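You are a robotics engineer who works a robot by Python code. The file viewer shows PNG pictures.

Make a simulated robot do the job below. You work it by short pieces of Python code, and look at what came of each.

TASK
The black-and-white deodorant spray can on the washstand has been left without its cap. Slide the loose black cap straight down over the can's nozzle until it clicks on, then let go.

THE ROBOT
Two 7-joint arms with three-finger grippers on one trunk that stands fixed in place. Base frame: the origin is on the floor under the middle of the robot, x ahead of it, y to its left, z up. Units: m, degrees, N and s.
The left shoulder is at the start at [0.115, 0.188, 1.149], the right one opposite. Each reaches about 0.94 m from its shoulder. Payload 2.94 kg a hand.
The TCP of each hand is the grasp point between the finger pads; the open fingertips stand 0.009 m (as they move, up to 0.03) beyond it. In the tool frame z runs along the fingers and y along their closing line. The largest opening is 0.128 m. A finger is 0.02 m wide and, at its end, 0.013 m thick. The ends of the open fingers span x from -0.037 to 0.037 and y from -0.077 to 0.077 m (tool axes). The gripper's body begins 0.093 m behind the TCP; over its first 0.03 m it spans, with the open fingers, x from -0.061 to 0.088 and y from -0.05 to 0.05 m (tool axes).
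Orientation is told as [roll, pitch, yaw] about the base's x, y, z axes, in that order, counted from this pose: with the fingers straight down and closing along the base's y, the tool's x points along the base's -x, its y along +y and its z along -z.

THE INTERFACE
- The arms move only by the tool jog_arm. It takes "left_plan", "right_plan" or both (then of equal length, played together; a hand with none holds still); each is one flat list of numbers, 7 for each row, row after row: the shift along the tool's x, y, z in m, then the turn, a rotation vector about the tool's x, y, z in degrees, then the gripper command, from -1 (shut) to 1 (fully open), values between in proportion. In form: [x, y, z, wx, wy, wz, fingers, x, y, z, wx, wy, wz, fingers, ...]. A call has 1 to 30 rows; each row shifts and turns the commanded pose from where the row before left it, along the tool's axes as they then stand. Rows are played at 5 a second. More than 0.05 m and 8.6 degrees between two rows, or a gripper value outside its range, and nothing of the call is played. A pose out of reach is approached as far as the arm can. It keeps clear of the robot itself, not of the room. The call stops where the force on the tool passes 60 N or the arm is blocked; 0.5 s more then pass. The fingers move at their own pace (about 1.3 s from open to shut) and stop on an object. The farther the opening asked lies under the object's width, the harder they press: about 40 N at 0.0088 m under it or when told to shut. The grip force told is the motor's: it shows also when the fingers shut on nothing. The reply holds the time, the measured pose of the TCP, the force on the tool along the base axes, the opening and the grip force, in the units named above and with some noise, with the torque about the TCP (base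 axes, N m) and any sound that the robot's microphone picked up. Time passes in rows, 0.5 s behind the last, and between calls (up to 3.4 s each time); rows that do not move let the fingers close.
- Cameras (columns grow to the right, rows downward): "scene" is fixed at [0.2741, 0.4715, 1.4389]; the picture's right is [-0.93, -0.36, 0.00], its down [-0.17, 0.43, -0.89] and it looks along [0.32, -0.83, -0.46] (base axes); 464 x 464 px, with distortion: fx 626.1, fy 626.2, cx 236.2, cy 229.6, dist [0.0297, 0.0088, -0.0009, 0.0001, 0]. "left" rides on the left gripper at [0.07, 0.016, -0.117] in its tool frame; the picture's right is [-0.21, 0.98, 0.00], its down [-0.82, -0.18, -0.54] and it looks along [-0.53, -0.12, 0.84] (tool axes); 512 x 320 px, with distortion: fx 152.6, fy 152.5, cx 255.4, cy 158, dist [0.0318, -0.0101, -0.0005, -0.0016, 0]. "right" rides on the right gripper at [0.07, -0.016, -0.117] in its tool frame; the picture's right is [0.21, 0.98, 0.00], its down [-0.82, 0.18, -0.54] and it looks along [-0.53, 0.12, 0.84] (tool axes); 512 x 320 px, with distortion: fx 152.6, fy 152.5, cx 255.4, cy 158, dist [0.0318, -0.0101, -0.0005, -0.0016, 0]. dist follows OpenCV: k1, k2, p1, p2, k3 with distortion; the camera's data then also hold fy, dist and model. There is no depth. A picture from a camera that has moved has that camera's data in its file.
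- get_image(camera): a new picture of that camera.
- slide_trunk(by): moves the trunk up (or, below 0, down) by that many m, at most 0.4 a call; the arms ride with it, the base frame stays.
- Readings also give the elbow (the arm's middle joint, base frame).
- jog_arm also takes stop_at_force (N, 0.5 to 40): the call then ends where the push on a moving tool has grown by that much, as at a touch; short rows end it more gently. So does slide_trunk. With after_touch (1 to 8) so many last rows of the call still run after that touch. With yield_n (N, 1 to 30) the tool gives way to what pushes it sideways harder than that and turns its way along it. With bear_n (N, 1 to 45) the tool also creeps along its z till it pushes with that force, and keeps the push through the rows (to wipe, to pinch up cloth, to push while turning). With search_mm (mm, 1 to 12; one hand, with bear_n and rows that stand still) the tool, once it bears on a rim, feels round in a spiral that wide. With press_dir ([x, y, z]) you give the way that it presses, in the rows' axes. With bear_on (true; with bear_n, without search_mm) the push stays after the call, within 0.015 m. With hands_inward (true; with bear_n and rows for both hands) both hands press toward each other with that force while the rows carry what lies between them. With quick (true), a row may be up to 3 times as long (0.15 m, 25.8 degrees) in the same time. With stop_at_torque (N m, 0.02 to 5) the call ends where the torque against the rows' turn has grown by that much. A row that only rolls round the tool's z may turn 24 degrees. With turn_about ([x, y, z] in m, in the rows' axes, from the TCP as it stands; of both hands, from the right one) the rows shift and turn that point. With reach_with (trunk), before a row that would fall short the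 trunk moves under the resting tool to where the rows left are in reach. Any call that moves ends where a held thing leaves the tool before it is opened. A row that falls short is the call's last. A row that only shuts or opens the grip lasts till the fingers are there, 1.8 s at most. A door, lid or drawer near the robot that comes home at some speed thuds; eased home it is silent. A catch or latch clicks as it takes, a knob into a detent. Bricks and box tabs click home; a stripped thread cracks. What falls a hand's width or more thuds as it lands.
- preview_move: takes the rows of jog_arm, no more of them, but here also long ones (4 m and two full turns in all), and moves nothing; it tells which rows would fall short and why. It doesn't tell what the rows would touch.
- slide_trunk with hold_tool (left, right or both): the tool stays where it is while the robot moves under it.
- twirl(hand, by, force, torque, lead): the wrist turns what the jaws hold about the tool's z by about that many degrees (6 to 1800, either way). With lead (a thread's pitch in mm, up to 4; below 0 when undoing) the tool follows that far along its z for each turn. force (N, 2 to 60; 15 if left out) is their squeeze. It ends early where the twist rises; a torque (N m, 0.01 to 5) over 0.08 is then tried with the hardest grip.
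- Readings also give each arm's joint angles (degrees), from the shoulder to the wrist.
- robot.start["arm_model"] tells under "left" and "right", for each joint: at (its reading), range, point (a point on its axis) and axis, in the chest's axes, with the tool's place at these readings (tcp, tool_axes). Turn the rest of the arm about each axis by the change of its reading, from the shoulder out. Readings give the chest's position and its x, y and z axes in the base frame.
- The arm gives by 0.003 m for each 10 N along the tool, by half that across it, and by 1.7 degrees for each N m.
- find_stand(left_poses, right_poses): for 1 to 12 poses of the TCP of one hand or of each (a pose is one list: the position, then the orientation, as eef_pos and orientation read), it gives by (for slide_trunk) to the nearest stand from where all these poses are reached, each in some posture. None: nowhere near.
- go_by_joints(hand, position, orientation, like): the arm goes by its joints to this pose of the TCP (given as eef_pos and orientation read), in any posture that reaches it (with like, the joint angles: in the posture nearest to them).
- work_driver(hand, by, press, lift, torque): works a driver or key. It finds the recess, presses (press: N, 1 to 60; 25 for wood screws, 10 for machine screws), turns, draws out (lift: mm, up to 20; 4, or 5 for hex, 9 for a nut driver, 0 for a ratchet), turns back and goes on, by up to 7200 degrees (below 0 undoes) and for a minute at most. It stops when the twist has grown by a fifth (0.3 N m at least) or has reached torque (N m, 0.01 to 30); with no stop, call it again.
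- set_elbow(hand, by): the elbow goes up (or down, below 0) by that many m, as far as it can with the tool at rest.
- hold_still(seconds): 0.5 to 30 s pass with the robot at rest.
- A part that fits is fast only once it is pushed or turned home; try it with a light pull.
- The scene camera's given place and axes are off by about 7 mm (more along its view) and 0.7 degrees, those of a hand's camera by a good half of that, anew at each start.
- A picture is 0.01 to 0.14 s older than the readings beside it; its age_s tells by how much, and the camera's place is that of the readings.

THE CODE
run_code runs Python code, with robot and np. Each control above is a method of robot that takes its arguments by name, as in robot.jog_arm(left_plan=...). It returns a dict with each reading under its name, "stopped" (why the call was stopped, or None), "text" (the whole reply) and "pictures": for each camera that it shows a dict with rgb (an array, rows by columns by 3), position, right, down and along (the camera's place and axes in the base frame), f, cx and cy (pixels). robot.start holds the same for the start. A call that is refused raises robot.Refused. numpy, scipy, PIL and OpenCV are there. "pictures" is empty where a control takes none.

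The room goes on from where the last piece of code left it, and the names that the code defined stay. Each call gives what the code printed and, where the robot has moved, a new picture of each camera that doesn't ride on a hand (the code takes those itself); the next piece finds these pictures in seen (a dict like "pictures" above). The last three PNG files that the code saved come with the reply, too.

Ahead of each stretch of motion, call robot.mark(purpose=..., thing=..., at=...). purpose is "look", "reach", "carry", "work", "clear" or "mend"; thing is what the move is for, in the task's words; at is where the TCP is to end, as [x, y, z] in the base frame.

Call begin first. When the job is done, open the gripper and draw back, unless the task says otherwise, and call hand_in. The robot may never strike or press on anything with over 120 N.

Request:
begin()

```text
The code runs in /workdir/runs/start0.
clock: 0.0
left_eef_pos: [0.5557, 0.111, 1.1735]
left_orientation: [-0.1, 0.1, 0.0]
left_ft_force: [0.1, 0.8, -0.2]
left_torque: [-0.01, 0.01, 0.02]
left_opening: 0.1281
left_grasp_force: 0.0
left_joint angles: [130.3, 64.9, -57.2, 95.3, 109.5, -115.2, 66.7]
left_elbow: [0.4068, 0.3733, 1.259]
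right_eef_pos: [0.3837, -0.302, 1.1925]
right_orientation: [0.0, 0.0, 0.0]
right_ft_force: [0.0, -0.3, -0.6]
right_torque: [0.01, 0.01, 0.01]
right_opening: 0.1281
right_grasp_force: 0.1
right_joint angles: [45.9, 116.6, 26.3, 115.0, 130.7, -111.0, 48.7]
right_elbow: [0.1648, -0.5163, 1.2914]
trunk travel left (down, up): [-0.346, 0.201]
chest position: [0.0659, -0.0005, 1.1398]
chest axes: [[0.8458, 0.0, -0.5334], [0.0, 1.0, 0.0], [0.5334, 0.0, 0.8458]]
at 0 s; pictures: scene
```

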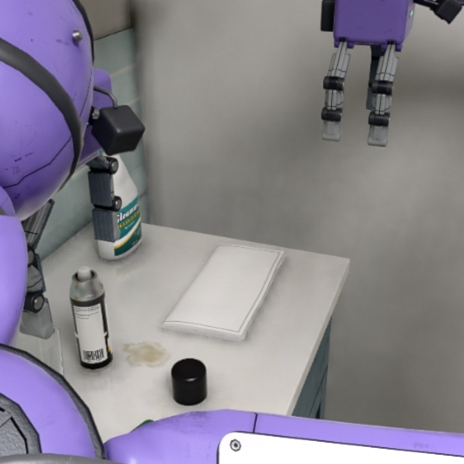

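```python
from PIL import Image
import cv2
print(robot.start.keys())
pics={}
for c in ['scene','left','right']:
    r=robot.get_image(camera=c)
    p=r['pictures'][c]; pics[c]=p
    print(c,{k:v for k,v in p.items() if k!='rgb'})
    Image.fromarray(p['rgb']).resize((p['rgb'].shape[1]*2,p['rgb'].shape[0]*2),Image.LANCZOS).save(f'{c}.png')
print(r['text'])
print(robot.start['arm_model'])
```

```text
dict_keys(['stopped', 'text', 'clock', 'left_eef_pos', 'left_orientation', 'left_ft_force', 'left_torque', 'left_opening', 'left_grasp_force', 'left_joint angles', 'left_elbow', 'right_eef_pos', 'right_orientation', 'right_ft_force', 'right_torque', 'right_opening', 'right_grasp_force', 'right_joint angles', 'right_elbow', 'trunk travel left (down, up)', 'chest position', 'chest axes', 'pictures', 'arm_model'])
scene {'position': array([0.2741, 0.4715, 1.4389]), 'right': array([-0.9343, -0.3565,  0.    ]), 'down': array([-0.165 ,  0.4325, -0.8864]), 'along': array([ 0.316 , -0.8282, -0.4629]), 'f': 626.1, 'cx': 236.2, 'cy': 229.6, 'fy': 626.2, 'dist': array([ 0.0297,  0.0088, -0.0009,  0.0001,  0.    ]), 'model': 'radial', 'age_s': 0.082}
left {'position': array([0.4854, 0.1264, 1.2903]), 'right': array([2.136e-01, 9.770e-01, 2.000e-04]), 'down': array([ 0.8224, -0.1799,  0.5398]), 'along': array([ 0.5275, -0.1152, -0.8418]), 'f': 152.6, 'cx': 255.4, 'cy': 158.0, 'fy': 152.5, 'dist': array([ 0.0318, -0.0101, -0.0005, -0.0016,  0.    ]), 'model': 'radial', 'age_s': 0.048}
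right {'position': array([ 0.3129, -0.3176,  1.3096]), 'right': array([-0.2142,  0.9768, -0.001 ]), 'down': array([0.8202, 0.1805, 0.5429]), 'along': array([ 0.5304,  0.1154, -0.8398]), 'f': 152.6, 'cx': 255.4, 'cy': 158.0, 'fy': 152.5, 'dist': array([ 0.0318, -0.0101, -0.0005, -0.0016,  0.    ]), 'model': 'radial', 'age_s': 0.039}
taken
{'left': {'at': [130.25, 64.9, -57.18, 95.26, 109.54, -115.17, 66.66], 'range': [[-66.0, 170.0], [-23.0, 147.0], [-147.0, 147.0], [2.0, 144.0], [-164.0, 164.0], [-115.0, 115.0], [-172.0, 172.0]], 'point': [[0.02, 0.1256, 0.0], [0.0365, 0.1881, 0.0339], [0.0925, 0.2512, 0.1031], [0.2273, 0.3742, 0.2838], [0.2519, 0.3006, 0.3645], [0.2694, 0.1107, 0.4905], [0.2987, 0.1107, 0.444]], 'axis': [[0.0, -0.9553, -0.2955], [-0.6461, -0.2256, 0.7291], [-0.5135, -0.5783, -0.6339], [0.849, -0.2354, -0.473], [-0.0767, 0.8309, -0.5511], [-0.7766, -0.3964, -0.4896], [-0.5334, 0.0001, 0.8459]], 'slides': [False, False, False, False, False, False, False], 'tcp': [0.3963, 0.1107, 0.2892], 'tool_axes': [[-0.8459, -0.0003, -0.5334], [-0.0002, 1.0, -0.0002], [0.5334, -0.0001, -0.8459]]}, 'right': {'at': [45.93, 116.58, 26.27, 115.05, 130.75, -110.96, 48.7], 'range': [[-66.0, 170.0], [-23.0, 147.0], [-147.0, 147.0], [2.0, 144.0], [-164.0, 164.0], [-115.0, 115.0], [-172.0, 172.0]], 'point': [[0.02, -0.1256, 0.0], [0.0355, -0.1967, 0.0063], [0.0227, -0.2959, 0.05], [0.0025, -0.5166, 0.1795], [0.0388, -0.4623, 0.2705], [0.1144, -0.3021, 0.4148], [0.1437, -0.3022, 0.3683]], 'axis': [[0.0, -0.9553, 0.2955], [-0.6956, -0.2123, -0.6863], [-0.1172, -0.909, 0.4], [-0.9435, 0.2277, 0.2409], [0.3305, 0.7012, 0.6318], [0.6348, -0.6605, 0.4009], [0.5339, -0.0001, -0.8455]], 'slides': [False, False, False, False, False, False, False], 'tcp': [0.2414, -0.3022, 0.2136], 'tool_axes':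 [[-0.8455, 0.0006, -0.5339], [0.0006, 1.0, 0.0002], [0.5339, -0.0001, -0.8455]]}}
at 0 s; pictures: scene.png, left.png, right.png
```

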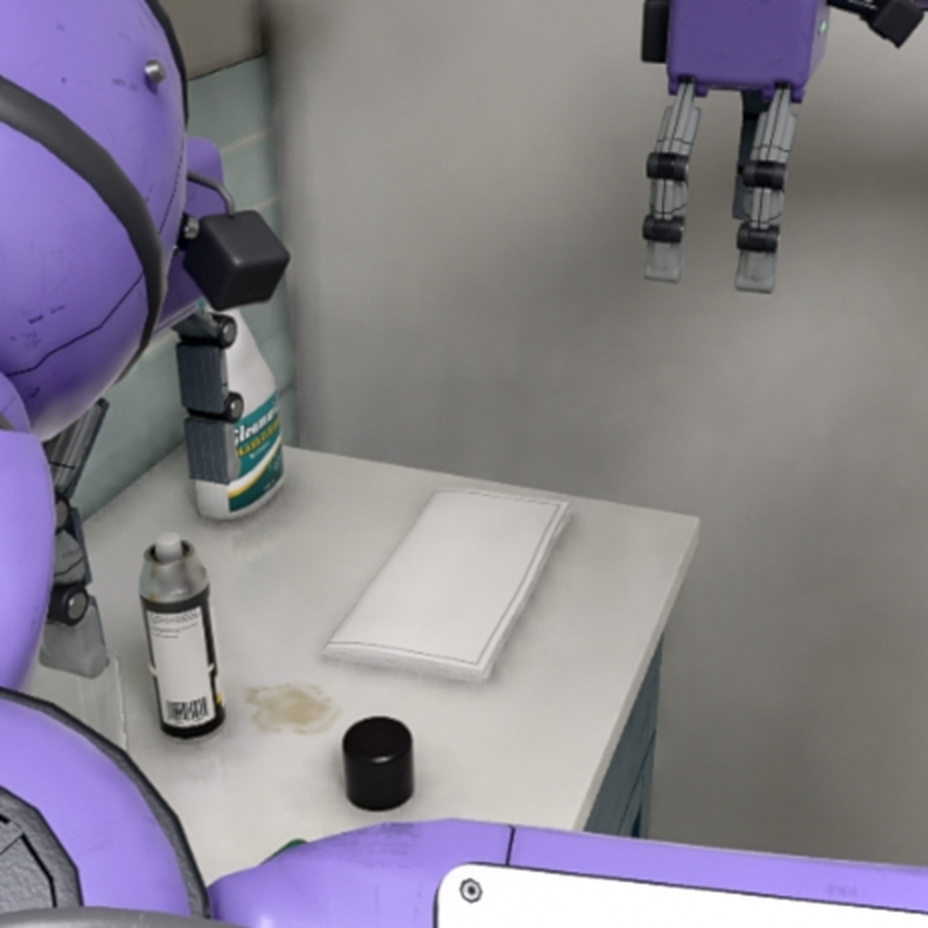

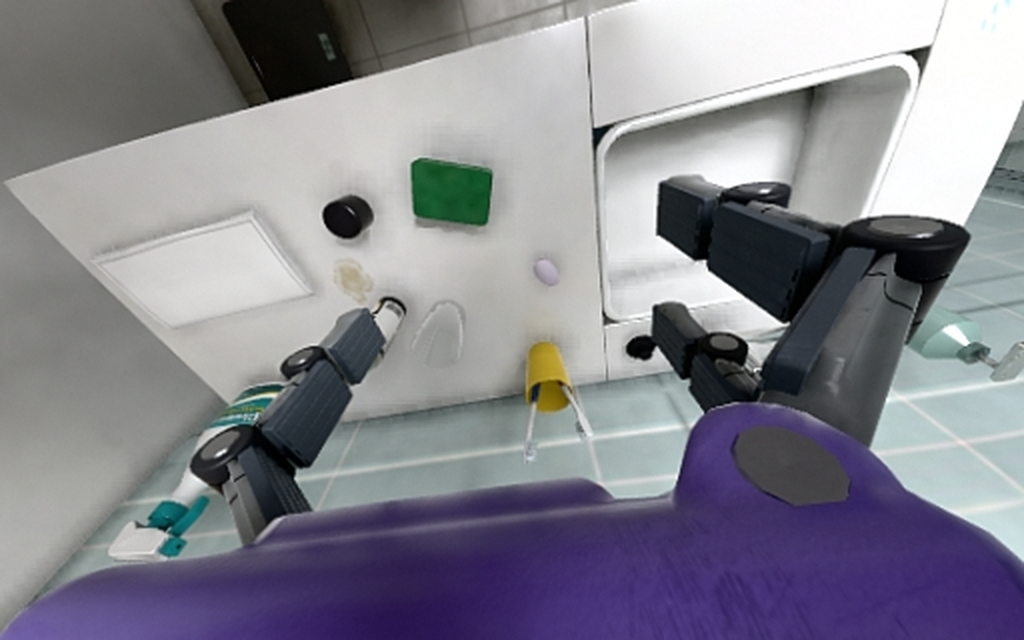

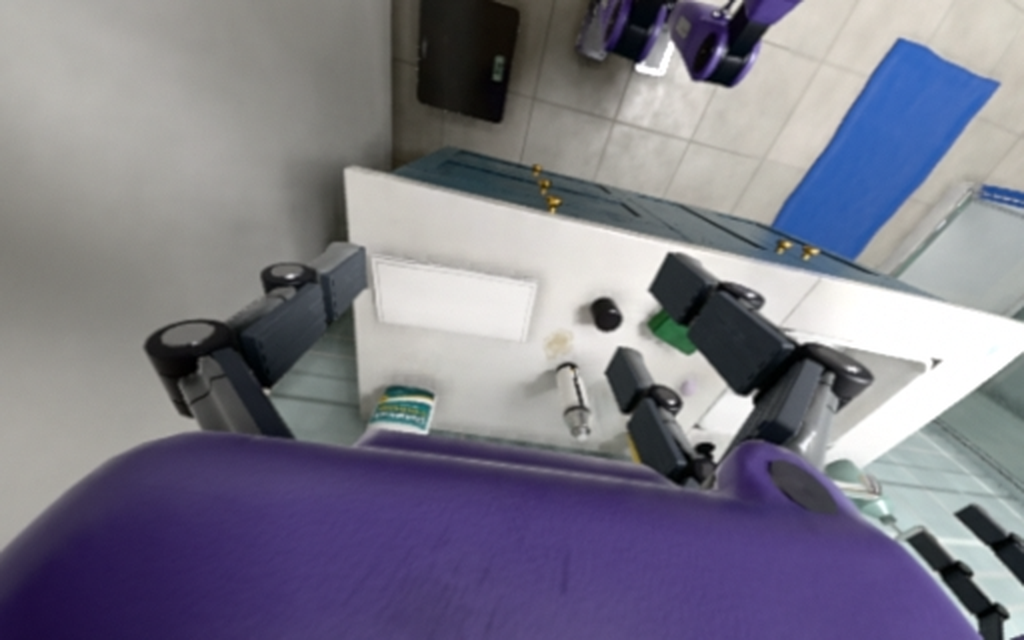

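```python
from scipy.spatial.transform import Rotation as Rot
def ray(p,u,v):
    K=np.array([[p['f'],0,p['cx']],[0,p['fy'],p['cy']],[0,0,1]])
    xy=cv2.undistortPointsIter(np.array([[[u,v]]],float),K,np.array(p['dist']),None,None,(3,100,1e-10))[0,0]
    d=xy[0]*p['right']+xy[1]*p['down']+p['along']
    return np.array(p['position']),d/np.linalg.norm(d)
def proj(p,X):
    X=np.atleast_2d(X)-p['position']
    Xc=np.stack([X@p['right'],X@p['down'],X@p['along']],1)
    K=np.array([[p['f'],0,p['cx']],[0,p['fy'],p['cy']],[0,0,1]])
    return cv2.projectPoints(Xc,np.zeros(3),np.zeros(3),K,np.array(p['dist']))[0][:,0]
def tri(*rs):
    A=np.zeros((3,3));b=np.zeros(3)
    for o,d in rs:
        M=np.eye(3)-np.outer(d,d);A+=M;b+=M@o
    X=np.linalg.solve(A,b)
    return X,[np.linalg.norm(np.cross(X-o,d)) for o,d in rs]
def onz(p,u,v,z):
    o,d=ray(p,u,v);return o+d*(z-o[2])/d[2]
def crop(p,x0,y0,x1,y1,s,name,pts=None,gamma=1.0):
    a=p['rgb'][y0:y1,x0:x1]
    a=(255*(a/255.)**gamma).astype(np.uint8)
    im=cv2.resize(a,None,fx=s,fy=s,interpolation=cv2.INTER_CUBIC).copy()
    for x in range((x0//10+1)*10,x1,10):
        X=int((x-x0+.5)*s);cv2.line(im,(X,0),(X,8),(255,0,0),1);cv2.putText(im,str(x),(X-12,20),0,.35,(255,0,0),1)
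    for y in range((y0//10+1)*10,y1,10):
        Y=int((y-y0+.5)*s);cv2.line(im,(0,Y),(8,Y),(255,0,0),1);cv2.putText(im,str(y),(10,Y+4),0,.35,(255,0,0),1)
    if pts is not None:
        for u,v in pts: cv2.circle(im,(int((u-x0+.5)*s),int((v-y0+.5)*s)),1,(0,255,0),-1)
    Image.fromarray(im).save(name)
crop(pics['scene'],50,250,230,420,6,'a.png',gamma=.7)
crop(pics['left'],140,70,260,190,8,'b.png',gamma=.7)
crop(pics['right'],250,130,350,230,9,'c.png',gamma=.7)
```

```text
at 0 s; pictures: a.png, b.png, c.png
```

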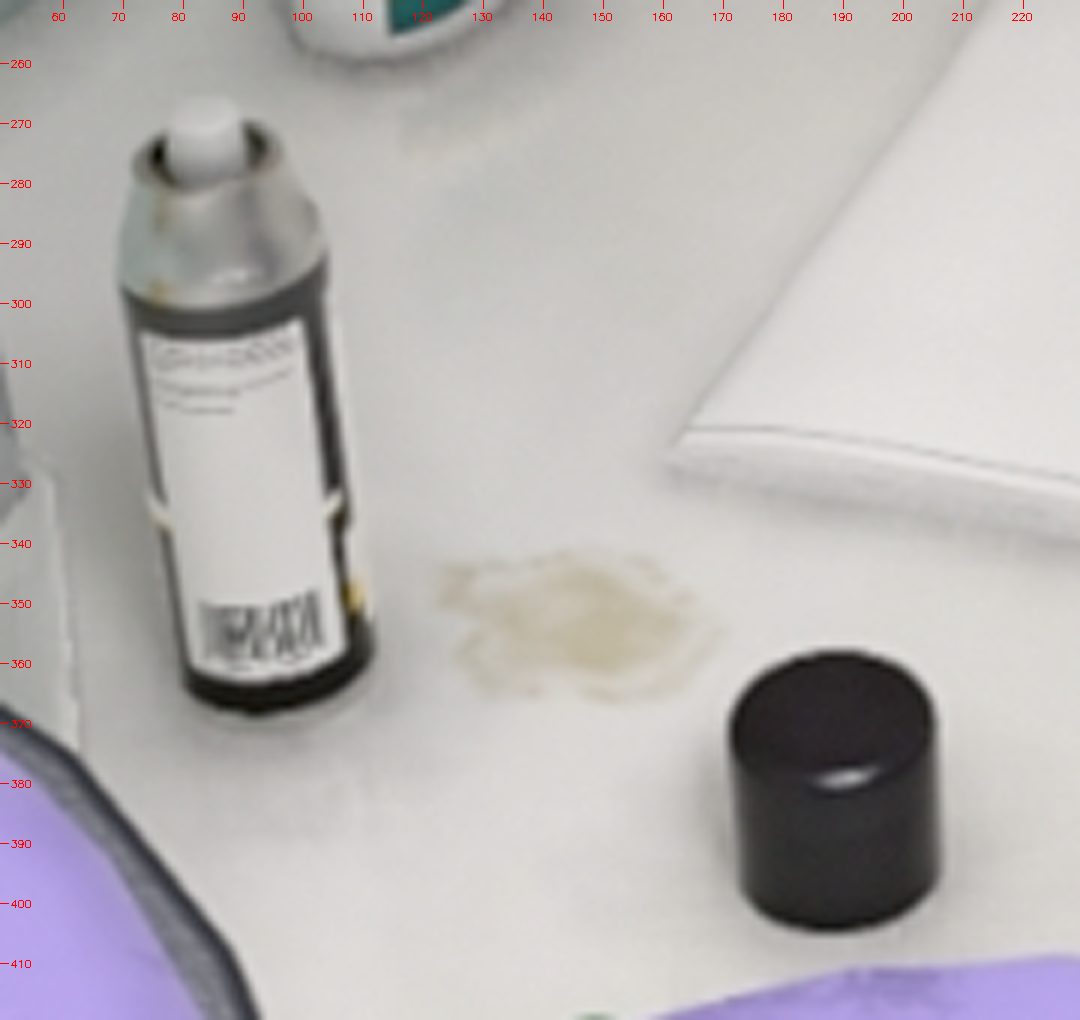

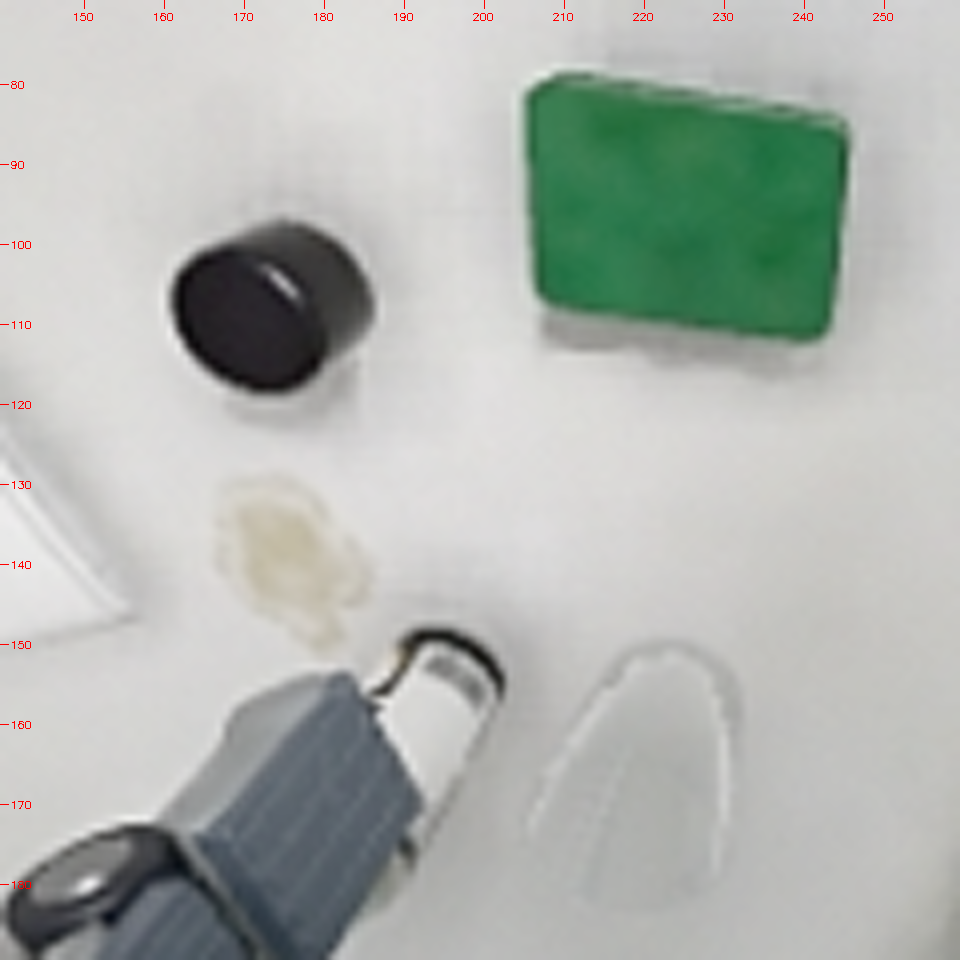

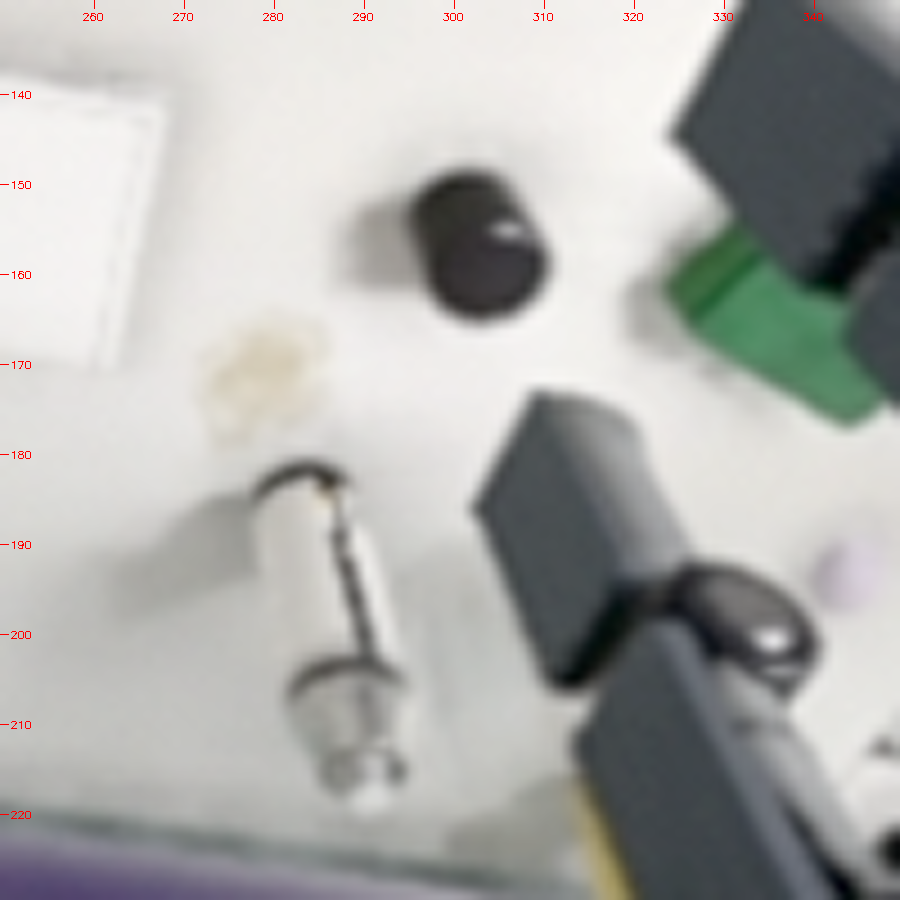

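```python
S,L,Rr=pics['scene'],pics['left'],pics['right']
print('cap top',tri(ray(S,188.3,369),ray(L,170.5,109.5),ray(Rr,303.7,159.3)))
print('cap bot',tri(ray(S,189.5,394),ray(L,177.5,105.5),ray(Rr,301.3,153.6)))
print('can bot',tri(ray(S,95.5,359),ray(L,195.5,155),ray(Rr,283.5,185.5)))
print('noz top',tri(ray(S,83.8,268.8),ray(Rr,290.7,218)))
print('stain',tri(ray(S,146,353),ray(L,175,138.5),ray(Rr,279,170.6)))
print('corner',tri(ray(S,349.5,259),ray(L,2.5,91),ray(Rr,173,83)))
print('towel',tri(ray(S,162,325),ray(L,156,146.5),ray(Rr,262.5,170)))
```

```text
cap top (array([ 0.55041828, -0.10482117,  0.89712349]), [np.float64(0.01042180104073902), np.float64(0.005735491135376095), np.float64(0.005060537044527488)])
cap bot (array([ 0.55018764, -0.10283112,  0.85844256]), [np.float64(0.00909580993376931), np.float64(0.005708872858040248), np.float64(0.0037218704448400723)])
can bot (array([ 0.70502387, -0.11874262,  0.86059223]), [np.float64(0.008120376879573704), np.float64(0.0049761372512463296), np.float64(0.004367221838341424)])
noz top (array([ 0.7092645 , -0.11684596,  1.00716394]), [np.float64(0.00599022141058331), np.float64(0.005990221410583101)])
stain (array([ 0.64020865, -0.15642604,  0.85910691]), [np.float64(0.012488892336364396), np.float64(0.007206059717356434), np.float64(0.005872246548823549)])
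corner (array([ 0.41990917, -0.51256919,  0.86911708]), [np.float64(0.011346631832803806), np.float64(0.0033231123785595505), np.float64(0.008159588132998628)])
towel (array([ 0.64758499, -0.21956109,  0.86550879]), [np.float64(0.010783186605456989), np.float64(0.005878369961791774), np.float64(0.0070961607746127435)])
at 0 s; pictures: none, as the robot has not moved
```

```python
print('sponge',[onz(L,u,v,0.885).round(3) for u,v in [(206,80),(207,107),(243,112),(246,85)]])
print('cap by L',onz(L,170.5,109.5,.9),'by R',onz(Rr,303.7,159.3,.9),'by S',onz(S,188.3,369,.9))
print('glass',onz(L,223,158,.86))
print('wall',onz(L,200,208,.86),onz(L,300,191,.86))
print(tri(ray(L,170.5,109.5),ray(Rr,303.7,159.3)))
R0=np.diag([-1.,1,-1])
def Rm(o): return Rot.from_euler('xyz',o,degrees=True).as_matrix()@R0
cmd=np.array(robot.start['right_eef_pos']);
def g_of(w): return 2*w/0.128-1
def rows_to(pts,gs,start):
    rows=[];p=np.array(start)
    for q,g in zip(pts,gs):
        d=R0.T@(np.array(q)-p);rows+= [*map(float,d),0,0,0,float(g)];p=np.array(q)
    return rows
def ease(n): 
    t=np.arange(1,n+1)/n; return t*t*(3-2*t)
def bez(P,s):
    P=[np.array(p,float) for p in P]
    out=[]
    for t in s:
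        Q=P
        while len(Q)>1: Q=[(1-t)*a+t*b for a,b in zip(Q[:-1],Q[1:])]
        out.append(Q[0])
    return out
way=[[0.548,-0.108,0.96],[0.548,-0.108,0.89],[0.56,-0.108,1.0],[0.705,-0.12,1.06],[0.705,-0.12,0.99]]
print(robot.preview_move(right_plan=rows_to(way,[0.3]*5,cmd))['text'])
```

```text
sponge [array([0.501, 0.004, 0.885]), array([ 0.56 , -0.018,  0.885]), array([0.592, 0.07 , 0.885]), array([0.531, 0.094, 0.885])]
cap by L [ 0.54420004 -0.10311051  0.9       ] by R [ 0.54318923 -0.10892643  0.9       ] by S [ 0.56044392 -0.10394306  0.9       ]
glass [ 0.73191476 -0.03826079  0.86      ]
wall [ 0.94935537 -0.21292973  0.86      ] [0.94066289 0.20407004 0.86      ]
(array([ 0.54543273, -0.10630713,  0.89502568]), [np.float64(0.0005175045517498004), np.float64(0.0005175045517497217)])
right hand would fall short: row 1, 2, 3, 4, 5 (row 1: joint 2 at its end (1 is at the shoulder); short by 0.01 m and 0.0 degrees; the last pose is in reach with the trunk moved by 0.1 m; with reach_with the robot looks for a place from which the rows are in reach)
at 0 s; pictures: scene
```

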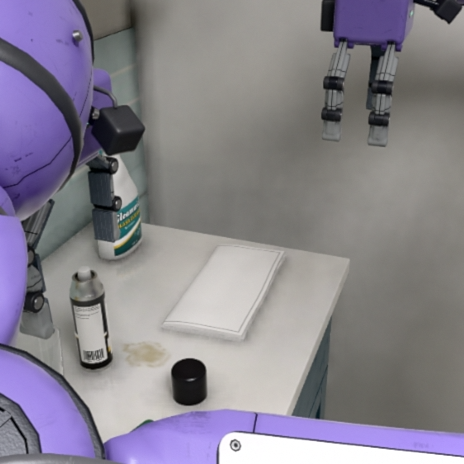

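```python
cl=np.array(robot.start['left_eef_pos'])
print('L',robot.preview_move(left_plan=rows_to(way,[0.3]*5,cl))['text'])
poses=[w+[0,0,0] for w in way]
print(robot.find_stand(right_poses=poses)['text'])
print(robot.find_stand(left_poses=poses)['text'])
for w in way:
    print(w,'R',robot.preview_move(right_plan=rows_to([w],[0.3],cmd))['text'])
    print(w,'L',robot.preview_move(left_plan=rows_to([w],[0.3],cl))['text'])
```

```text
L left hand would fall short: row 4 (row 4: the arm would meet the robot's body; short by 0.007 m and 0.0 degrees; another posture of the arm reaches the last pose; with reach_with the robot looks for a place from which the rows are in reach)
by: None
by: None
[0.548, -0.108, 0.96] R right hand would fall short: row 1 (row 1: joint 2 at its end (1 is at the shoulder); short by 0.01 m and 0.0 degrees; the last pose is in reach with the trunk moved by -0.05 m; with reach_with the robot looks for a place from which the rows are in reach)
[0.548, -0.108, 0.96] L every row is in reach
[0.548, -0.108, 0.89] R right hand would fall short: row 1 (row 1: joint 2 at its end (1 is at the shoulder); short by 0.025 m and 0.0 degrees; another posture of the arm reaches the last pose; with reach_with the robot looks for a place from which the rows are in reach)
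[0.548, -0.108, 0.89] L every row is in reach
[0.56, -0.108, 1.0] R right hand would fall short: row 1 (row 1: joint 2 at its end (1 is at the shoulder); short by 0.013 m and 0.0 degrees; the last pose is in reach with the trunk moved by 0.05 m; with reach_with the robot looks for a place from which the rows are in reach)
[0.56, -0.108, 1.0] L every row is in reach
[0.705, -0.12, 1.06] R right hand would fall short: row 1 (row 1: joint 2 at its end (1 is at the shoulder); short by 0.117 m and 0.0 degrees; the last pose is in reach with the trunk moved by 0.15 m; with reach_with the robot looks for a place from which the rows are in reach)
[0.705, -0.12, 1.06] L every row is in reach
[0.705, -0.12, 0.99] R right hand would fall short: row 1 (row 1: joint 2 at its end (1 is at the shoulder); short by 0.118 m and 0.0 degrees; the last pose is in reach with the trunk moved by 0.1 m; with reach_with the robot looks for a place from which the rows are in reach)
[0.705, -0.12, 0.99] L every row is in reach
at 0 s; pictures: scene
```

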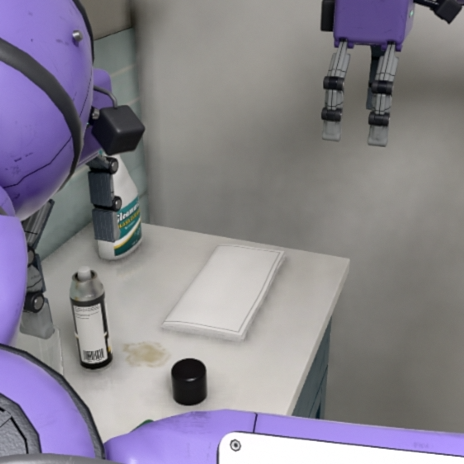

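```python
from scipy.optimize import least_squares
AM=robot.start['arm_model']
Cp=np.array(robot.start['chest position']);Ca=np.array(robot.start['chest axes']).T
def fk(h,q,Cp=Cp,Ca=Ca):
    m=AM[h];R=np.eye(3);t=np.zeros(3);pts=[]
    for i in range(7):
        a=np.array(m['axis'][i]);p=np.array(m['point'][i])
        pts.append(Cp+Ca@(R@p+t))
        Ri=Rot.from_rotvec(a/np.linalg.norm(a)*np.radians(q[i]-m['at'][i])).as_matrix()
        t=t+R@(p-Ri@p);R=R@Ri
    return Cp+Ca@(R@np.array(m['tcp'])+t),Ca@R@np.array(m['tool_axes']).T,np.array(pts)
for h in ['left','right']:
    p,R,pts=fk(h,AM[h]['at']);print(p.round(3),R.round(2),pts.round(3))
def ik(h,p,R,q0,fix=None):
    lo,hi=np.array(AM[h]['range']).T
    def f(q):
        P,RR,_=fk(h,q)
        r=[*(P-p)*100,*Rot.from_matrix(RR@R.T).as_rotvec()*30,*(np.array(q)-q0)*1e-4]
        if fix: r.append((q[fix[0]]-fix[1])*.02)
        return r
    s=least_squares(f,np.clip(q0,lo+.1,hi-.1),bounds=(lo,hi))
    P,RR,pts=fk(h,s.x)
    return s.x.round(0),round(np.linalg.norm(P-p),4),pts[3].round(3)
for w in [way[1],way[3],way[4]]:
    for j2 in [20,40,60,80,100,120,140]:
        print(w,ik('right',np.array(w),R0,np.array(AM['right']['at']),(1,j2)))
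```

```text
[0.555 0.11  1.173] [[-1. -0. -0.]
 [-0.  1. -0.]
 [ 0. -0. -1.]] [[0.083 0.125 1.129]
 [0.115 0.188 1.149]
 [0.199 0.251 1.178]
 [0.41  0.374 1.259]
 [0.473 0.3   1.314]
 [0.555 0.11  1.411]
 [0.555 0.11  1.356]]
[ 0.384 -0.303  1.192] [[-1.  0.  0.]
 [ 0.  1. -0.]
 [-0. -0. -1.]] [[ 0.083 -0.126  1.129]
 [ 0.099 -0.197  1.126]
 [ 0.112 -0.296  1.17 ]
 [ 0.164 -0.517  1.29 ]
 [ 0.243 -0.463  1.348]
 [ 0.384 -0.303  1.43 ]
 [ 0.384 -0.303  1.375]]
[0.548, -0.108, 0.89] (array([-59., 147.,  90., 106.,  96., -75.,  64.]), np.float64(0.0113), array([ 0.367, -0.405,  1.203]))
[0.548, -0.108, 0.89] (array([-59., 147.,  90., 106.,  96., -75.,  64.]), np.float64(0.0113), array([ 0.367, -0.405,  1.203]))
[0.548, -0.108, 0.89] (array([-59., 147.,  90., 106.,  96., -75.,  64.]), np.float64(0.0113), array([ 0.367, -0.405,  1.203]))
[0.548, -0.108, 0.89] (array([-59., 147.,  90., 106.,  96., -75.,  64.]), np.float64(0.0113), array([ 0.367, -0.405,  1.203]))
[0.548, -0.108, 0.89] (array([-59., 147.,  90., 106.,  96., -75.,  64.]), np.float64(0.0113), array([ 0.367, -0.405,  1.203]))
[0.548, -0.108, 0.89] (array([-59., 147.,  90., 106.,  96., -75.,  64.]), np.float64(0.0113), array([ 0.367, -0.405,  1.203]))
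[0.548, -0.108, 0.89] (array([-59., 147.,  90., 106.,  96., -75.,  64.]), np.float64(0.0113), array([ 0.367, -0.405,  1.203]))
[0.705, -0.12, 1.06] (array([-44., 147.,  90.,  82., 108., -83.,  43.]), np.float64(0.0635), array([ 0.359, -0.391,  1.262]))
[0.705, -0.12, 1.06] (array([-44., 147.,  90.,  82., 108., -83.,  43.]), np.float64(0.0635), array([ 0.359, -0.391,  1.262]))
[0.705, -0.12, 1.06] (array([-44., 147.,  90.,  82., 108., -83.,  43.]), np.float64(0.0635), array([ 0.359, -0.391,  1.262]))
[0.705, -0.12, 1.06] (array([-44., 147.,  90.,  82., 108., -83.,  43.]), np.float64(0.0635), array([ 0.359, -0.391,  1.262]))
[0.705, -0.12, 1.06] (array([-44., 147.,  90.,  82., 108., -83.,  43.]), np.float64(0.0635), array([ 0.359, -0.391,  1.262]))
[0.705, -0.12, 1.06] (array([-44., 147.,  90.,  82., 108., -83.,  43.]), np.float64(0.0635), array([ 0.359, -0.391,  1.262]))
[0.705, -0.12, 1.06] (array([-44., 147.,  90.,  82., 108., -83.,  43.]), np.float64(0.0635), array([ 0.359, -0.391,  1.262]))
[0.705, -0.12, 0.99] (array([-50., 147.,  90.,  85., 105., -78.,  44.]), np.float64(0.0627), array([ 0.365, -0.396,  1.236]))
[0.705, -0.12, 0.99] (array([-50., 147.,  90.,  85., 105., -78.,  44.]), np.float64(0.0627), array([ 0.365, -0.396,  1.236]))
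[0.705, -0.12, 0.99] (array([-50., 147.,  90.,  85., 105., -78.,  44.]), np.float64(0.0627), array([ 0.365, -0.396,  1.236]))
[0.705, -0.12, 0.99] (array([-50., 147.,  90.,  85., 105., -78.,  44.]), np.float64(0.0627), array([ 0.365, -0.396,  1.236]))
[0.705, -0.12, 0.99] (array([-50., 147.,  90.,  85., 105., -78.,  44.]), np.float64(0.0627), array([ 0.365, -0.396,  1.236]))
[0.705, -0.12, 0.99] (array([-50., 147.,  90.,  85., 105., -78.,  44.]), np.float64(0.0627), array([ 0.365, -0.396,  1.236]))
[0.705, -0.12, 0.99] (array([-50., 147.,  90.,  85., 105., -78.,  44.]), np.float64(0.0627), array([ 0.365, -0.396,  1.236]))
at 0 s; pictures: none, as the robot has not moved
```

```python
hover=np.array([0.546,-0.107,0.98])
for w in [hover,way[1],way[3],way[4]]:
    for j1 in [80,95,110,125,140]:
        print(w,ik('right',np.array(w),R0,np.array([j1,70,-50,95,110,-95,60.]),(0,j1)))
q0=np.array(AM['right']['at'])
for j1 in [95,110,125]:
    q1=ik('right',hover,R0,np.array([j1,70,-50,95,110,-95,60.]),(0,j1))[0]
    print(q1)
    for t in np.linspace(0,1,9):
        P,RR,pts=fk('right',q0+(q1-q0)*t);print(P.round(3),RR[:,2].round(2),pts[3].round(2))
```

```text
[ 0.546 -0.107  0.98 ] (array([  95.,   57.,  -38.,  111.,   87., -115.,   71.]), np.float64(0.0001), array([ 0.417, -0.385,  1.077]))
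[ 0.546 -0.107  0.98 ] (array([  95.,   57.,  -38.,  111.,   87., -115.,   71.]), np.float64(0.0), array([ 0.417, -0.385,  1.077]))
[ 0.546 -0.107  0.98 ] (array([110.,  67., -60., 112.,  96., -99.,  71.]), np.float64(0.0), array([ 0.406, -0.409,  1.164]))
[ 0.546 -0.107  0.98 ] (array([125.,  71., -80., 112., 102., -87.,  69.]), np.float64(0.0), array([ 0.396, -0.409,  1.227]))
[ 0.546 -0.107  0.98 ] (array([ 140.,   71., -100.,  112.,  108.,  -77.,   66.]), np.float64(0.0), array([ 0.384, -0.396,  1.283]))
[0.548, -0.108, 0.89] (array([  81.,   50.,  -33.,  112.,   73., -115.,   66.]), np.float64(0.0), array([ 0.394, -0.377,  0.994]))
[0.548, -0.108, 0.89] (array([ 95.,  62., -54., 112.,  84., -98.,  70.]), np.float64(0.0), array([ 0.402, -0.409,  1.086]))
[0.548, -0.108, 0.89] (array([110.,  68., -75., 113.,  91., -85.,  70.]), np.float64(0.0), array([ 0.405, -0.412,  1.157]))
[0.548, -0.108, 0.89] (array([125.,  69., -95., 113.,  97., -74.,  69.]), np.float64(0.0), array([ 0.405, -0.4  ,  1.218]))
[0.548, -0.108, 0.89] (array([ 140.,   66., -114.,  112.,  104.,  -63.,   67.]), np.float64(0.0), array([ 0.403, -0.374,  1.276]))
[0.705, -0.12, 1.06] (array([ 115.,   49.,  -46.,   69.,   80., -115.,   43.]), np.float64(0.0002), array([ 0.46 , -0.308,  1.16 ]))
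[0.705, -0.12, 1.06] (array([ 115.,   49.,  -46.,   69.,   80., -115.,   43.]), np.float64(0.0001), array([ 0.46 , -0.308,  1.161]))
[0.705, -0.12, 1.06] (array([ 115.,   49.,  -46.,   69.,   80., -115.,   43.]), np.float64(0.0), array([ 0.46 , -0.308,  1.161]))
[0.705, -0.12, 1.06] (array([ 125.,   54.,  -68.,   69.,   96., -104.,   44.]), np.float64(0.0), array([ 0.448, -0.323,  1.216]))
[0.705, -0.12, 1.06] (array([140.,  56., -97.,  69., 113., -90.,  40.]), np.float64(0.0), array([ 0.43 , -0.315,  1.284]))
[0.705, -0.12, 0.99] (array([ 104.,   45.,  -38.,   73.,   70., -115.,   43.]), np.float64(0.0002), array([ 0.458, -0.308,  1.095]))
[0.705, -0.12, 0.99] (array([ 104.,   45.,  -38.,   73.,   70., -115.,   43.]), np.float64(0.0001), array([ 0.458, -0.307,  1.095]))
[0.705, -0.12, 0.99] (array([ 110.,   51.,  -52.,   73.,   81., -107.,   45.]), np.float64(0.0), array([ 0.454, -0.325,  1.134]))
[0.705, -0.12, 0.99] (array([125.,  56., -81.,  73., 100., -92.,  45.]), np.float64(0.0), array([ 0.444, -0.334,  1.211]))
[0.705, -0.12, 0.99] (array([ 140.,   55., -108.,   73.,  117.,  -79.,   40.]), np.float64(0.0), array([ 0.433, -0.313,  1.278]))
[  95.   57.  -38.  111.   87. -115.   71.]
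[ 0.384 -0.303  1.192] [ 0. -0. -1.] [ 0.16 -0.52  1.29]
[ 0.406 -0.321  1.163] [ 0.    0.06 -1.  ] [ 0.18 -0.53  1.25]
[ 0.431 -0.327  1.129] [-0.    0.11 -0.99] [ 0.2  -0.54  1.2 ]
[ 0.456 -0.318  1.094] [-0.02  0.14 -0.99] [ 0.23 -0.54  1.17]
[ 0.481 -0.295  1.061] [-0.04  0.15 -0.99] [ 0.27 -0.52  1.13]
[ 0.504 -0.26   1.032] [-0.05  0.14 -0.99] [ 0.3  -0.5   1.11]
[ 0.523 -0.216  1.008] [-0.06  0.11 -0.99] [ 0.34 -0.47  1.09]
[ 0.537 -0.164  0.99 ] [-0.04  0.06 -1.  ] [ 0.38 -0.43  1.08]
[ 0.545 -0.108  0.978] [-0.   -0.01 -1.  ] [ 0.42 -0.39  1.08]
[110.  67. -60. 112.  96. -99.  71.]
[ 0.384 -0.303  1.192] [ 0. -0. -1.] [ 0.16 -0.52  1.29]
[ 0.408 -0.315  1.163] [ 0.01  0.08 -1.  ] [ 0.18 -0.53  1.25]
[ 0.434 -0.314  1.131] [ 0.    0.14 -0.99] [ 0.2  -0.54  1.22]
[ 0.46  -0.3    1.098] [-0.01  0.18 -0.98] [ 0.23 -0.54  1.19]
[ 0.485 -0.273  1.067] [-0.03  0.19 -0.98] [ 0.26 -0.52  1.17]
[ 0.507 -0.237  1.04 ] [-0.05  0.18 -0.98] [ 0.3  -0.51  1.15]
[ 0.524 -0.194  1.016] [-0.05  0.14 -0.99] [ 0.34 -0.48  1.15]
[ 0.536 -0.15   0.997] [-0.04  0.08 -1.  ] [ 0.37 -0.45  1.15]
[ 0.545 -0.108  0.981] [ 0.01 -0.01 -1.  ] [ 0.41 -0.41  1.16]
[125.  71. -80. 112. 102. -87.  69.]
[ 0.384 -0.303  1.192] [ 0. -0. -1.] [ 0.16 -0.52  1.29]
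[ 0.41  -0.311  1.162] [ 0.01  0.09 -1.  ] [ 0.17 -0.53  1.26]
[ 0.438 -0.304  1.13 ] [ 0.    0.17 -0.99] [ 0.2  -0.54  1.23]
[ 0.466 -0.285  1.098] [-0.01  0.22 -0.97] [ 0.23 -0.53  1.2 ]
[ 0.491 -0.253  1.068] [-0.03  0.24 -0.97] [ 0.26 -0.52  1.18]
[ 0.512 -0.213  1.042] [-0.04  0.23 -0.97] [ 0.3  -0.5   1.18]
[ 0.527 -0.172  1.019] [-0.05  0.19 -0.98] [ 0.34 -0.48  1.18]
[ 0.539 -0.135  0.999] [-0.03  0.11 -0.99] [ 0.37 -0.45  1.2 ]
[ 0.549 -0.107  0.983] [ 0.01  0.01 -1.  ] [ 0.39 -0.41  1.23]
at 0 s; pictures: none, as the robot has not moved
```

```python
robot.mark(purpose='reach',thing='loose black cap',at=[0.546,-0.107,0.89])
r=robot.go_by_joints(hand='right',position=[0.542,-0.115,1.055],orientation=[0,0,0],like=[126,70,-72,108,103,-97,68])
print(r['text'])
views=[dict(p=Rr,pos=np.array(robot.start['right_eef_pos']),ori=robot.start['right_orientation'])]
def snap(r):
    p=robot.get_image(camera='right')['pictures']['right']
    views.append(dict(p=p,pos=np.array(r['right_eef_pos']),ori=r['right_orientation']))
    Image.fromarray(p['rgb']).resize((1024,640),Image.LANCZOS).save('right.png')
    return p
P1=snap(r)
```

```text
Traceback (most recent call last):
  File "code8", line 3, in <module>
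    r=robot.go_by_joints(hand='right',position=[0.542,-0.115,1.055],orientation=[0,0,0],like=[126,70,-72,108,103,-97,68])
Refused: it found no way there; nothing moved
at 0 s; pictures: scene
```

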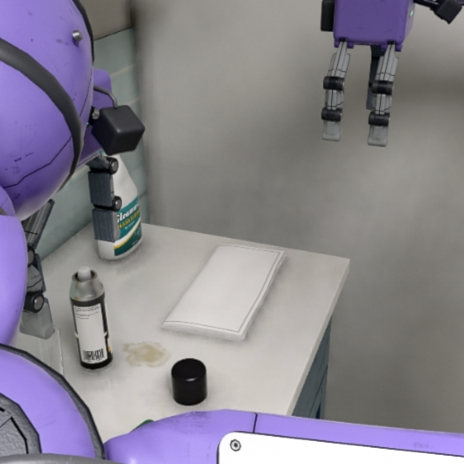

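```python
for w in [[0.542,-0.115,1.055],[0.546,-0.107,0.98],[0.546,-0.107,0.89],[0.52,-0.17,1.06],[0.5,-0.22,1.08],[0.705,-0.12,1.06],[0.705,-0.12,0.99]]:
    a=robot.find_stand(right_poses=[w+[0,0,0]]);b=robot.find_stand(left_poses=[w+[0,0,0]])
    print(w,'R',a['text'],'| L',b['text'])
```

```text
[0.542, -0.115, 1.055] R by: 0.0 | L by: 0.0
[0.546, -0.107, 0.98] R by: -0.1 | L by: 0.0
[0.546, -0.107, 0.89] R by: 0.0 | L by: 0.0
[0.52, -0.17, 1.06] R by: 0.0 | L by: 0.0
[0.5, -0.22, 1.08] R by: 0.0 | L by: 0.0
[0.705, -0.12, 1.06] R by: None | L by: None
[0.705, -0.12, 0.99] R by: 0.1 | L by: None
at 0 s; pictures: scene
```

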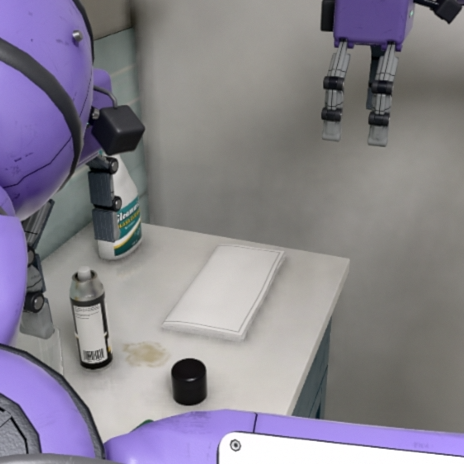

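```python
tail=[[0.546,-0.107,0.96],[0.546,-0.107,0.89],[0.56,-0.108,1.0],[0.703,-0.12,1.045],[0.703,-0.12,0.99]]
for via in ([[0.384,-0.302,1.05]],[[0.384,-0.302,0.98]],[[0.40,-0.2,1.05]],[[0.39,-0.15,1.0]],[[0.45,-0.3,1.0]],[[0.42,-0.12,1.1]],[[0.55,-0.3,1.1]],[[0.55,-0.3,1.19]],[[0.384,-0.2,1.19]]):
    w=via+tail
    print(via,robot.preview_move(right_plan=rows_to(w,[0.3]*len(w),cmd))['text'])
print('wall',onz(Rr,196,40,0))
```

```text
[[0.384, -0.302, 1.05]] right hand would fall short: row 4, 5, 6 (row 4: the arm would meet the robot's body; short by 0.042 m and 0.0 degrees; the last pose is in reach with the trunk moved by 0.1 m; with reach_with the robot looks for a place from which the rows are in reach)
[[0.384, -0.302, 0.98]] right hand would fall short: row 4, 5, 6 (row 4: the arm would meet the robot's body; short by 0.045 m and 0.0 degrees; the last pose is in reach with the trunk moved by 0.1 m; with reach_with the robot looks for a place from which the rows are in reach)
[[0.4, -0.2, 1.05]] right hand would fall short: row 2, 3, 4, 5, 6 (row 2: joint 2 at its end (1 is at the shoulder); short by 0.009 m and 0.0 degrees; the last pose is in reach with the trunk moved by 0.1 m; with reach_with the robot looks for a place from which the rows are in reach)
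[[0.39, -0.15, 1.0]] right hand would fall short: row 2, 3, 4, 5, 6 (row 2: joint 2 at its end (1 is at the shoulder); short by 0.011 m and 0.0 degrees; the last pose is in reach with the trunk moved by 0.1 m; with reach_with the robot looks for a place from which the rows are in reach)
[[0.45, -0.3, 1.0]] right hand would fall short: row 2, 3, 4, 5, 6 (row 2: joint 2 at its end (1 is at the shoulder); short by 0.008 m and 0.0 degrees; the last pose is in reach with the trunk moved by 0.1 m; with reach_with the robot looks for a place from which the rows are in reach)
[[0.42, -0.12, 1.1]] right hand would fall short: row 2, 3, 4, 5, 6 (row 2: joint 2 at its end (1 is at the shoulder); short by 0.013 m and 0.0 degrees; the last pose is in reach with the trunk moved by 0.1 m; with reach_with the robot looks for a place from which the rows are in reach)
[[0.55, -0.3, 1.1]] right hand would fall short: row 2, 3, 4, 5, 6 (row 2: joint 2 at its end (1 is at the shoulder); short by 0.011 m and 0.0 degrees; the last pose is in reach with the trunk moved by 0.1 m; with reach_with the robot looks for a place from which the rows are in reach)
[[0.55, -0.3, 1.19]] right hand would fall short: row 2, 3, 4, 5, 6 (row 2: joint 2 at its end (1 is at the shoulder); short by 0.012 m and 0.0 degrees; the last pose is in reach with the trunk moved by 0.1 m; with reach_with the robot looks for a place from which the rows are in reach)
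[[0.384, -0.2, 1.19]] right hand would fall short: row 2, 3, 4, 5, 6 (row 2: joint 2 at its end (1 is at the shoulder); short by 0.011 m and 0.0 degrees; the last pose is in reach with the trunk moved by 0.1 m; with reach_with the robot looks for a place from which the rows are in reach)
wall [ 0.30222155 -0.72925841  0.        ]
at 0 s; pictures: scene
```

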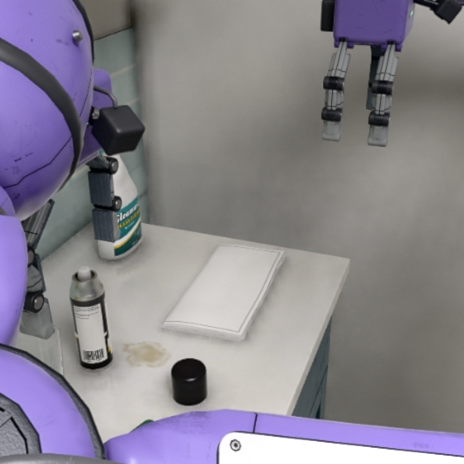

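```python
via=[[0.384,-0.302,1.05]]
w=via+tail
for dl in ([0,0.05,0],[0,0.1,0],[0,0.2,0],[0,0.1,-0.05]):
    wl=[cl+np.array(dl)]*len(w)
    print(dl,robot.preview_move(right_plan=rows_to(w,[0.3]*len(w),cmd),left_plan=rows_to(wl,[1]*len(w),cl))['text'])
print('left only',robot.preview_move(left_plan=rows_to(tail,[0.3]*5,cl))['text'])
```

```text
[0, 0.05, 0] right hand would fall short: row 4, 5, 6 (row 4: the arm would meet the robot's body; short by 0.042 m and 0.0 degrees; the last pose is in reach with the trunk moved by 0.1 m; with reach_with the robot looks for a place from which the rows are in reach)
[0, 0.1, 0] right hand would fall short: row 4, 5, 6 (row 4: the arm would meet the robot's body; short by 0.042 m and 0.0 degrees; the last pose is in reach with the trunk moved by 0.1 m; with reach_with the robot looks for a place from which the rows are in reach)
[0, 0.2, 0] right hand would fall short: row 4, 5, 6 (row 4: the arm would meet the robot's body; short by 0.043 m and 0.0 degrees; the last pose is in reach with the trunk moved by 0.1 m; with reach_with the robot looks for a place from which the rows are in reach)
[0, 0.1, -0.05] right hand would fall short: row 4, 5, 6 (row 4: the arm would meet the robot's body; short by 0.042 m and 0.0 degrees; the last pose is in reach with the trunk moved by 0.1 m; with reach_with the robot looks for a place from which the rows are in reach)
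left only every row is in reach
at 0 s; pictures: scene
```

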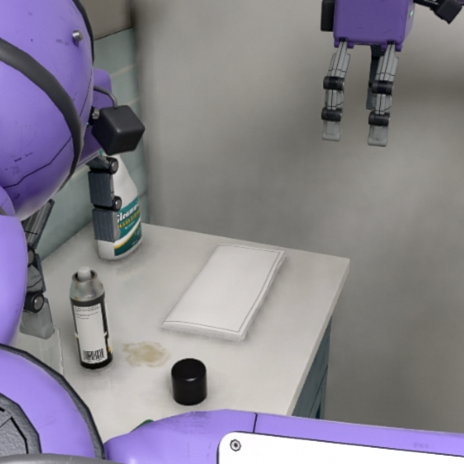

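```python
def rows_pose(poses,gs,p,R):
    rows=[];p=np.array(p,float)
    for (q,Q),g in zip(poses,gs):
        q=np.array(q,float)
        rows+=[*map(float,R.T@(q-p)),*map(float,np.degrees(Rot.from_matrix(R.T@Q).as_rotvec())),float(g)];p=q;R=Q
    return rows
for yaw in [-60,-30,30,60,90]:
    ps=[(x,Rm([0,0,yaw])) for x in w]
    print(yaw,robot.preview_move(right_plan=rows_pose(ps,[.3]*len(ps),cmd,R0))['text'])
for dy in [-0.04,-0.08,-0.15]:
    ww=via+[np.array(x)+[0,dy,0] for x in tail]
    print(dy,robot.preview_move(right_plan=rows_to(ww,[0.3]*len(w),cmd))['text'])
ww=[np.array(x)*[1,-1,1] for x in tail]
print('left mirrored',robot.preview_move(left_plan=rows_to(ww,[0.3]*5,cl))['text'])
```

```text
-60 right hand would fall short: row 2, 3, 4, 5, 6 (row 2: joint 2 at its end (1 is at the shoulder); short by 0.008 m and 0.0 degrees; the last pose is in reach with the trunk moved by 0.1 m; with reach_with the robot looks for a place from which the rows are in reach)
-30 right hand would fall short: row 2, 3, 4, 5, 6 (row 2: joint 2 at its end (1 is at the shoulder); short by 0.008 m and 0.0 degrees; the last pose is in reach with the trunk moved by 0.1 m; with reach_with the robot looks for a place from which the rows are in reach)
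30 right hand would fall short: row 4, 5, 6 (row 4: the arm would meet the robot's body; short by 0.045 m and 0.0 degrees; the last pose is in reach with the trunk moved by 0.1 m; with reach_with the robot looks for a place from which the rows are in reach)
60 right hand would fall short: row 4, 5, 6 (row 4: the arm would meet the robot's body; short by 0.046 m and 0.0 degrees; the last pose is in reach with the trunk moved by 0.1 m; with reach_with the robot looks for a place from which the rows are in reach)
90 right hand would fall short: row 4, 5, 6 (row 4: the arm would meet the robot's body; short by 0.043 m and 0.0 degrees; the last pose is in reach with the trunk moved by 0.1 m; with reach_with the robot looks for a place from which the rows are in reach)
-0.04 right hand would fall short: row 5, 6 (row 5: joint 2 at its end (1 is at the shoulder); short by 0.113 m and 0.0 degrees; the last pose is in reach with the trunk moved by 0.1 m; with reach_with the robot looks for a place from which the rows are in reach)
-0.08 right hand would fall short: row 5, 6 (row 5: joint 2 at its end (1 is at the shoulder); short by 0.074 m and 0.0 degrees; the last pose is in reach with the trunk moved by 0.05 m; with reach_with the robot looks for a place from which the rows are in reach)
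-0.15 right hand would fall short: row 5, 6 (row 5: joint 2 at its end (1 is at the shoulder); short by 0.032 m and 0.0 degrees; the last pose is in reach with the trunk moved by 0.05 m; with reach_with the robot looks for a place from which the rows are in reach)
left mirrored every row is in reach
at 0 s; pictures: scene
```

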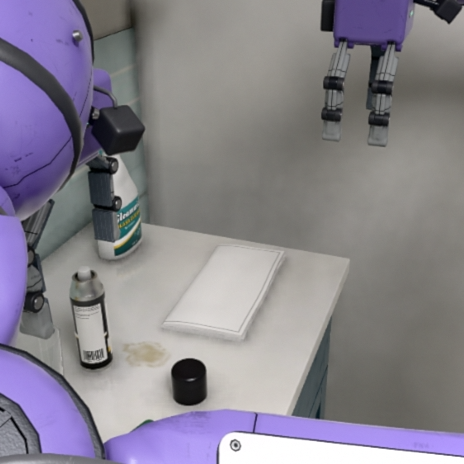

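```python
def segdist(a,b,c,d):
    s=np.linspace(0,1,60)[:,None]
    A=a+(b-a)*s;B=c+(d-c)*s
    return np.min(np.linalg.norm(A[:,None]-B[None],axis=2))
for w_,tg in [([0.546,-0.105,0.89],[0.546,-0.105,0.87]),([0.703,-0.12,1.04],[0.703,-0.12,1.0])]:
    for j1 in [110,120,130,140,150]:
        q,e,el=ik('left',np.array(w_),R0,np.array([j1,30,-70,60,100,-100,60.]),(0,j1))
        pts=fk('left',q)[2]
        print(q,e,el,[round(segdist(S['position'],np.array(tg),pts[i],pts[j]),3) for i,j in [(1,3),(3,5)]])
for e in ([0.703,-0.12],[0.712,-0.127],[0.695,-0.113]):
  for zt in [1.045,1.055]:
    t=[[0.546,-0.105,0.96],[0.546,-0.105,0.89],[0.56,-0.108,1.0],[0.62,-0.112,zt],e+[zt],e+[0.985]]
    print(e,zt,robot.preview_move(left_plan=rows_to(t,[0.3]*6,cl))['text'])
print(robot.find_stand(left_poses=[[0.705,0.12,1.06,0,0,0]])['text'],robot.find_stand(right_poses=[[0.705,-0.2,1.06,0,0,0]])['text'],robot.find_stand(right_poses=[[0.705,-0.3,1.06,0,0,0]])['text'])
```

```text
[110.  34. -66.  94.  82. -97.  83.] 0.0 [0.475 0.223 1.093] [np.float64(0.062), np.float64(0.058)]
[120.  37. -80.  94.  91. -85.  84.] 0.0 [0.479 0.225 1.154] [np.float64(0.026), np.float64(0.072)]
[130.  38. -93.  94. 100. -75.  83.] 0.0 [0.474 0.214 1.211] [np.float64(0.012), np.float64(0.082)]
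[ 140.   36. -107.   94.  110.  -64.   80.] 0.0 [0.462 0.192 1.264] [np.float64(0.054), np.float64(0.104)]
[ 150.   31. -121.   94.  123.  -54.   73.] 0.0 [0.441 0.157 1.313] [np.float64(0.102), np.float64(0.145)]
[ 122.   13.  -33.   42.   54. -115.   45.] 0.0001 [0.465 0.084 1.153] [np.float64(0.078), np.float64(0.064)]
[ 122.   13.  -33.   42.   54. -115.   45.] 0.0 [0.465 0.084 1.153] [np.float64(0.078), np.float64(0.064)]
[ 130.   21.  -64.   42.   86. -104.   50.] 0.0 [0.468 0.11  1.201] [np.float64(0.055), np.float64(0.054)]
[140.  23. -93.  42. 114. -92.  48.] 0.0 [0.457 0.109 1.253] [np.float64(0.08), np.float64(0.08)]
[ 150.   19. -124.   42.  144.  -83.   40.] 0.0 [0.434 0.083 1.295] [np.float64(0.132), np.float64(0.133)]
[0.703, -0.12] 1.045 every row is in reach
[0.703, -0.12] 1.055 every row is in reach
[0.712, -0.127] 1.045 left hand would fall short: row 5 (row 5: the arm would meet the robot's body; short by 0.012 m and 0.0 degrees; another posture of the arm reaches the last pose; with reach_with the robot looks for a place from which the rows are in reach)
[0.712, -0.127] 1.055 left hand would fall short: row 5 (row 5: the arm would meet the robot's body; short by 0.01 m and 0.0 degrees; another posture of the arm reaches the last pose; with reach_with the robot looks for a place from which the rows are in reach)
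[0.695, -0.113] 1.045 every row is in reach
[0.695, -0.113] 1.055 every row is in reach
by: 0.0 by: 0.1 by: 0.1
at 0 s; pictures: scene
```

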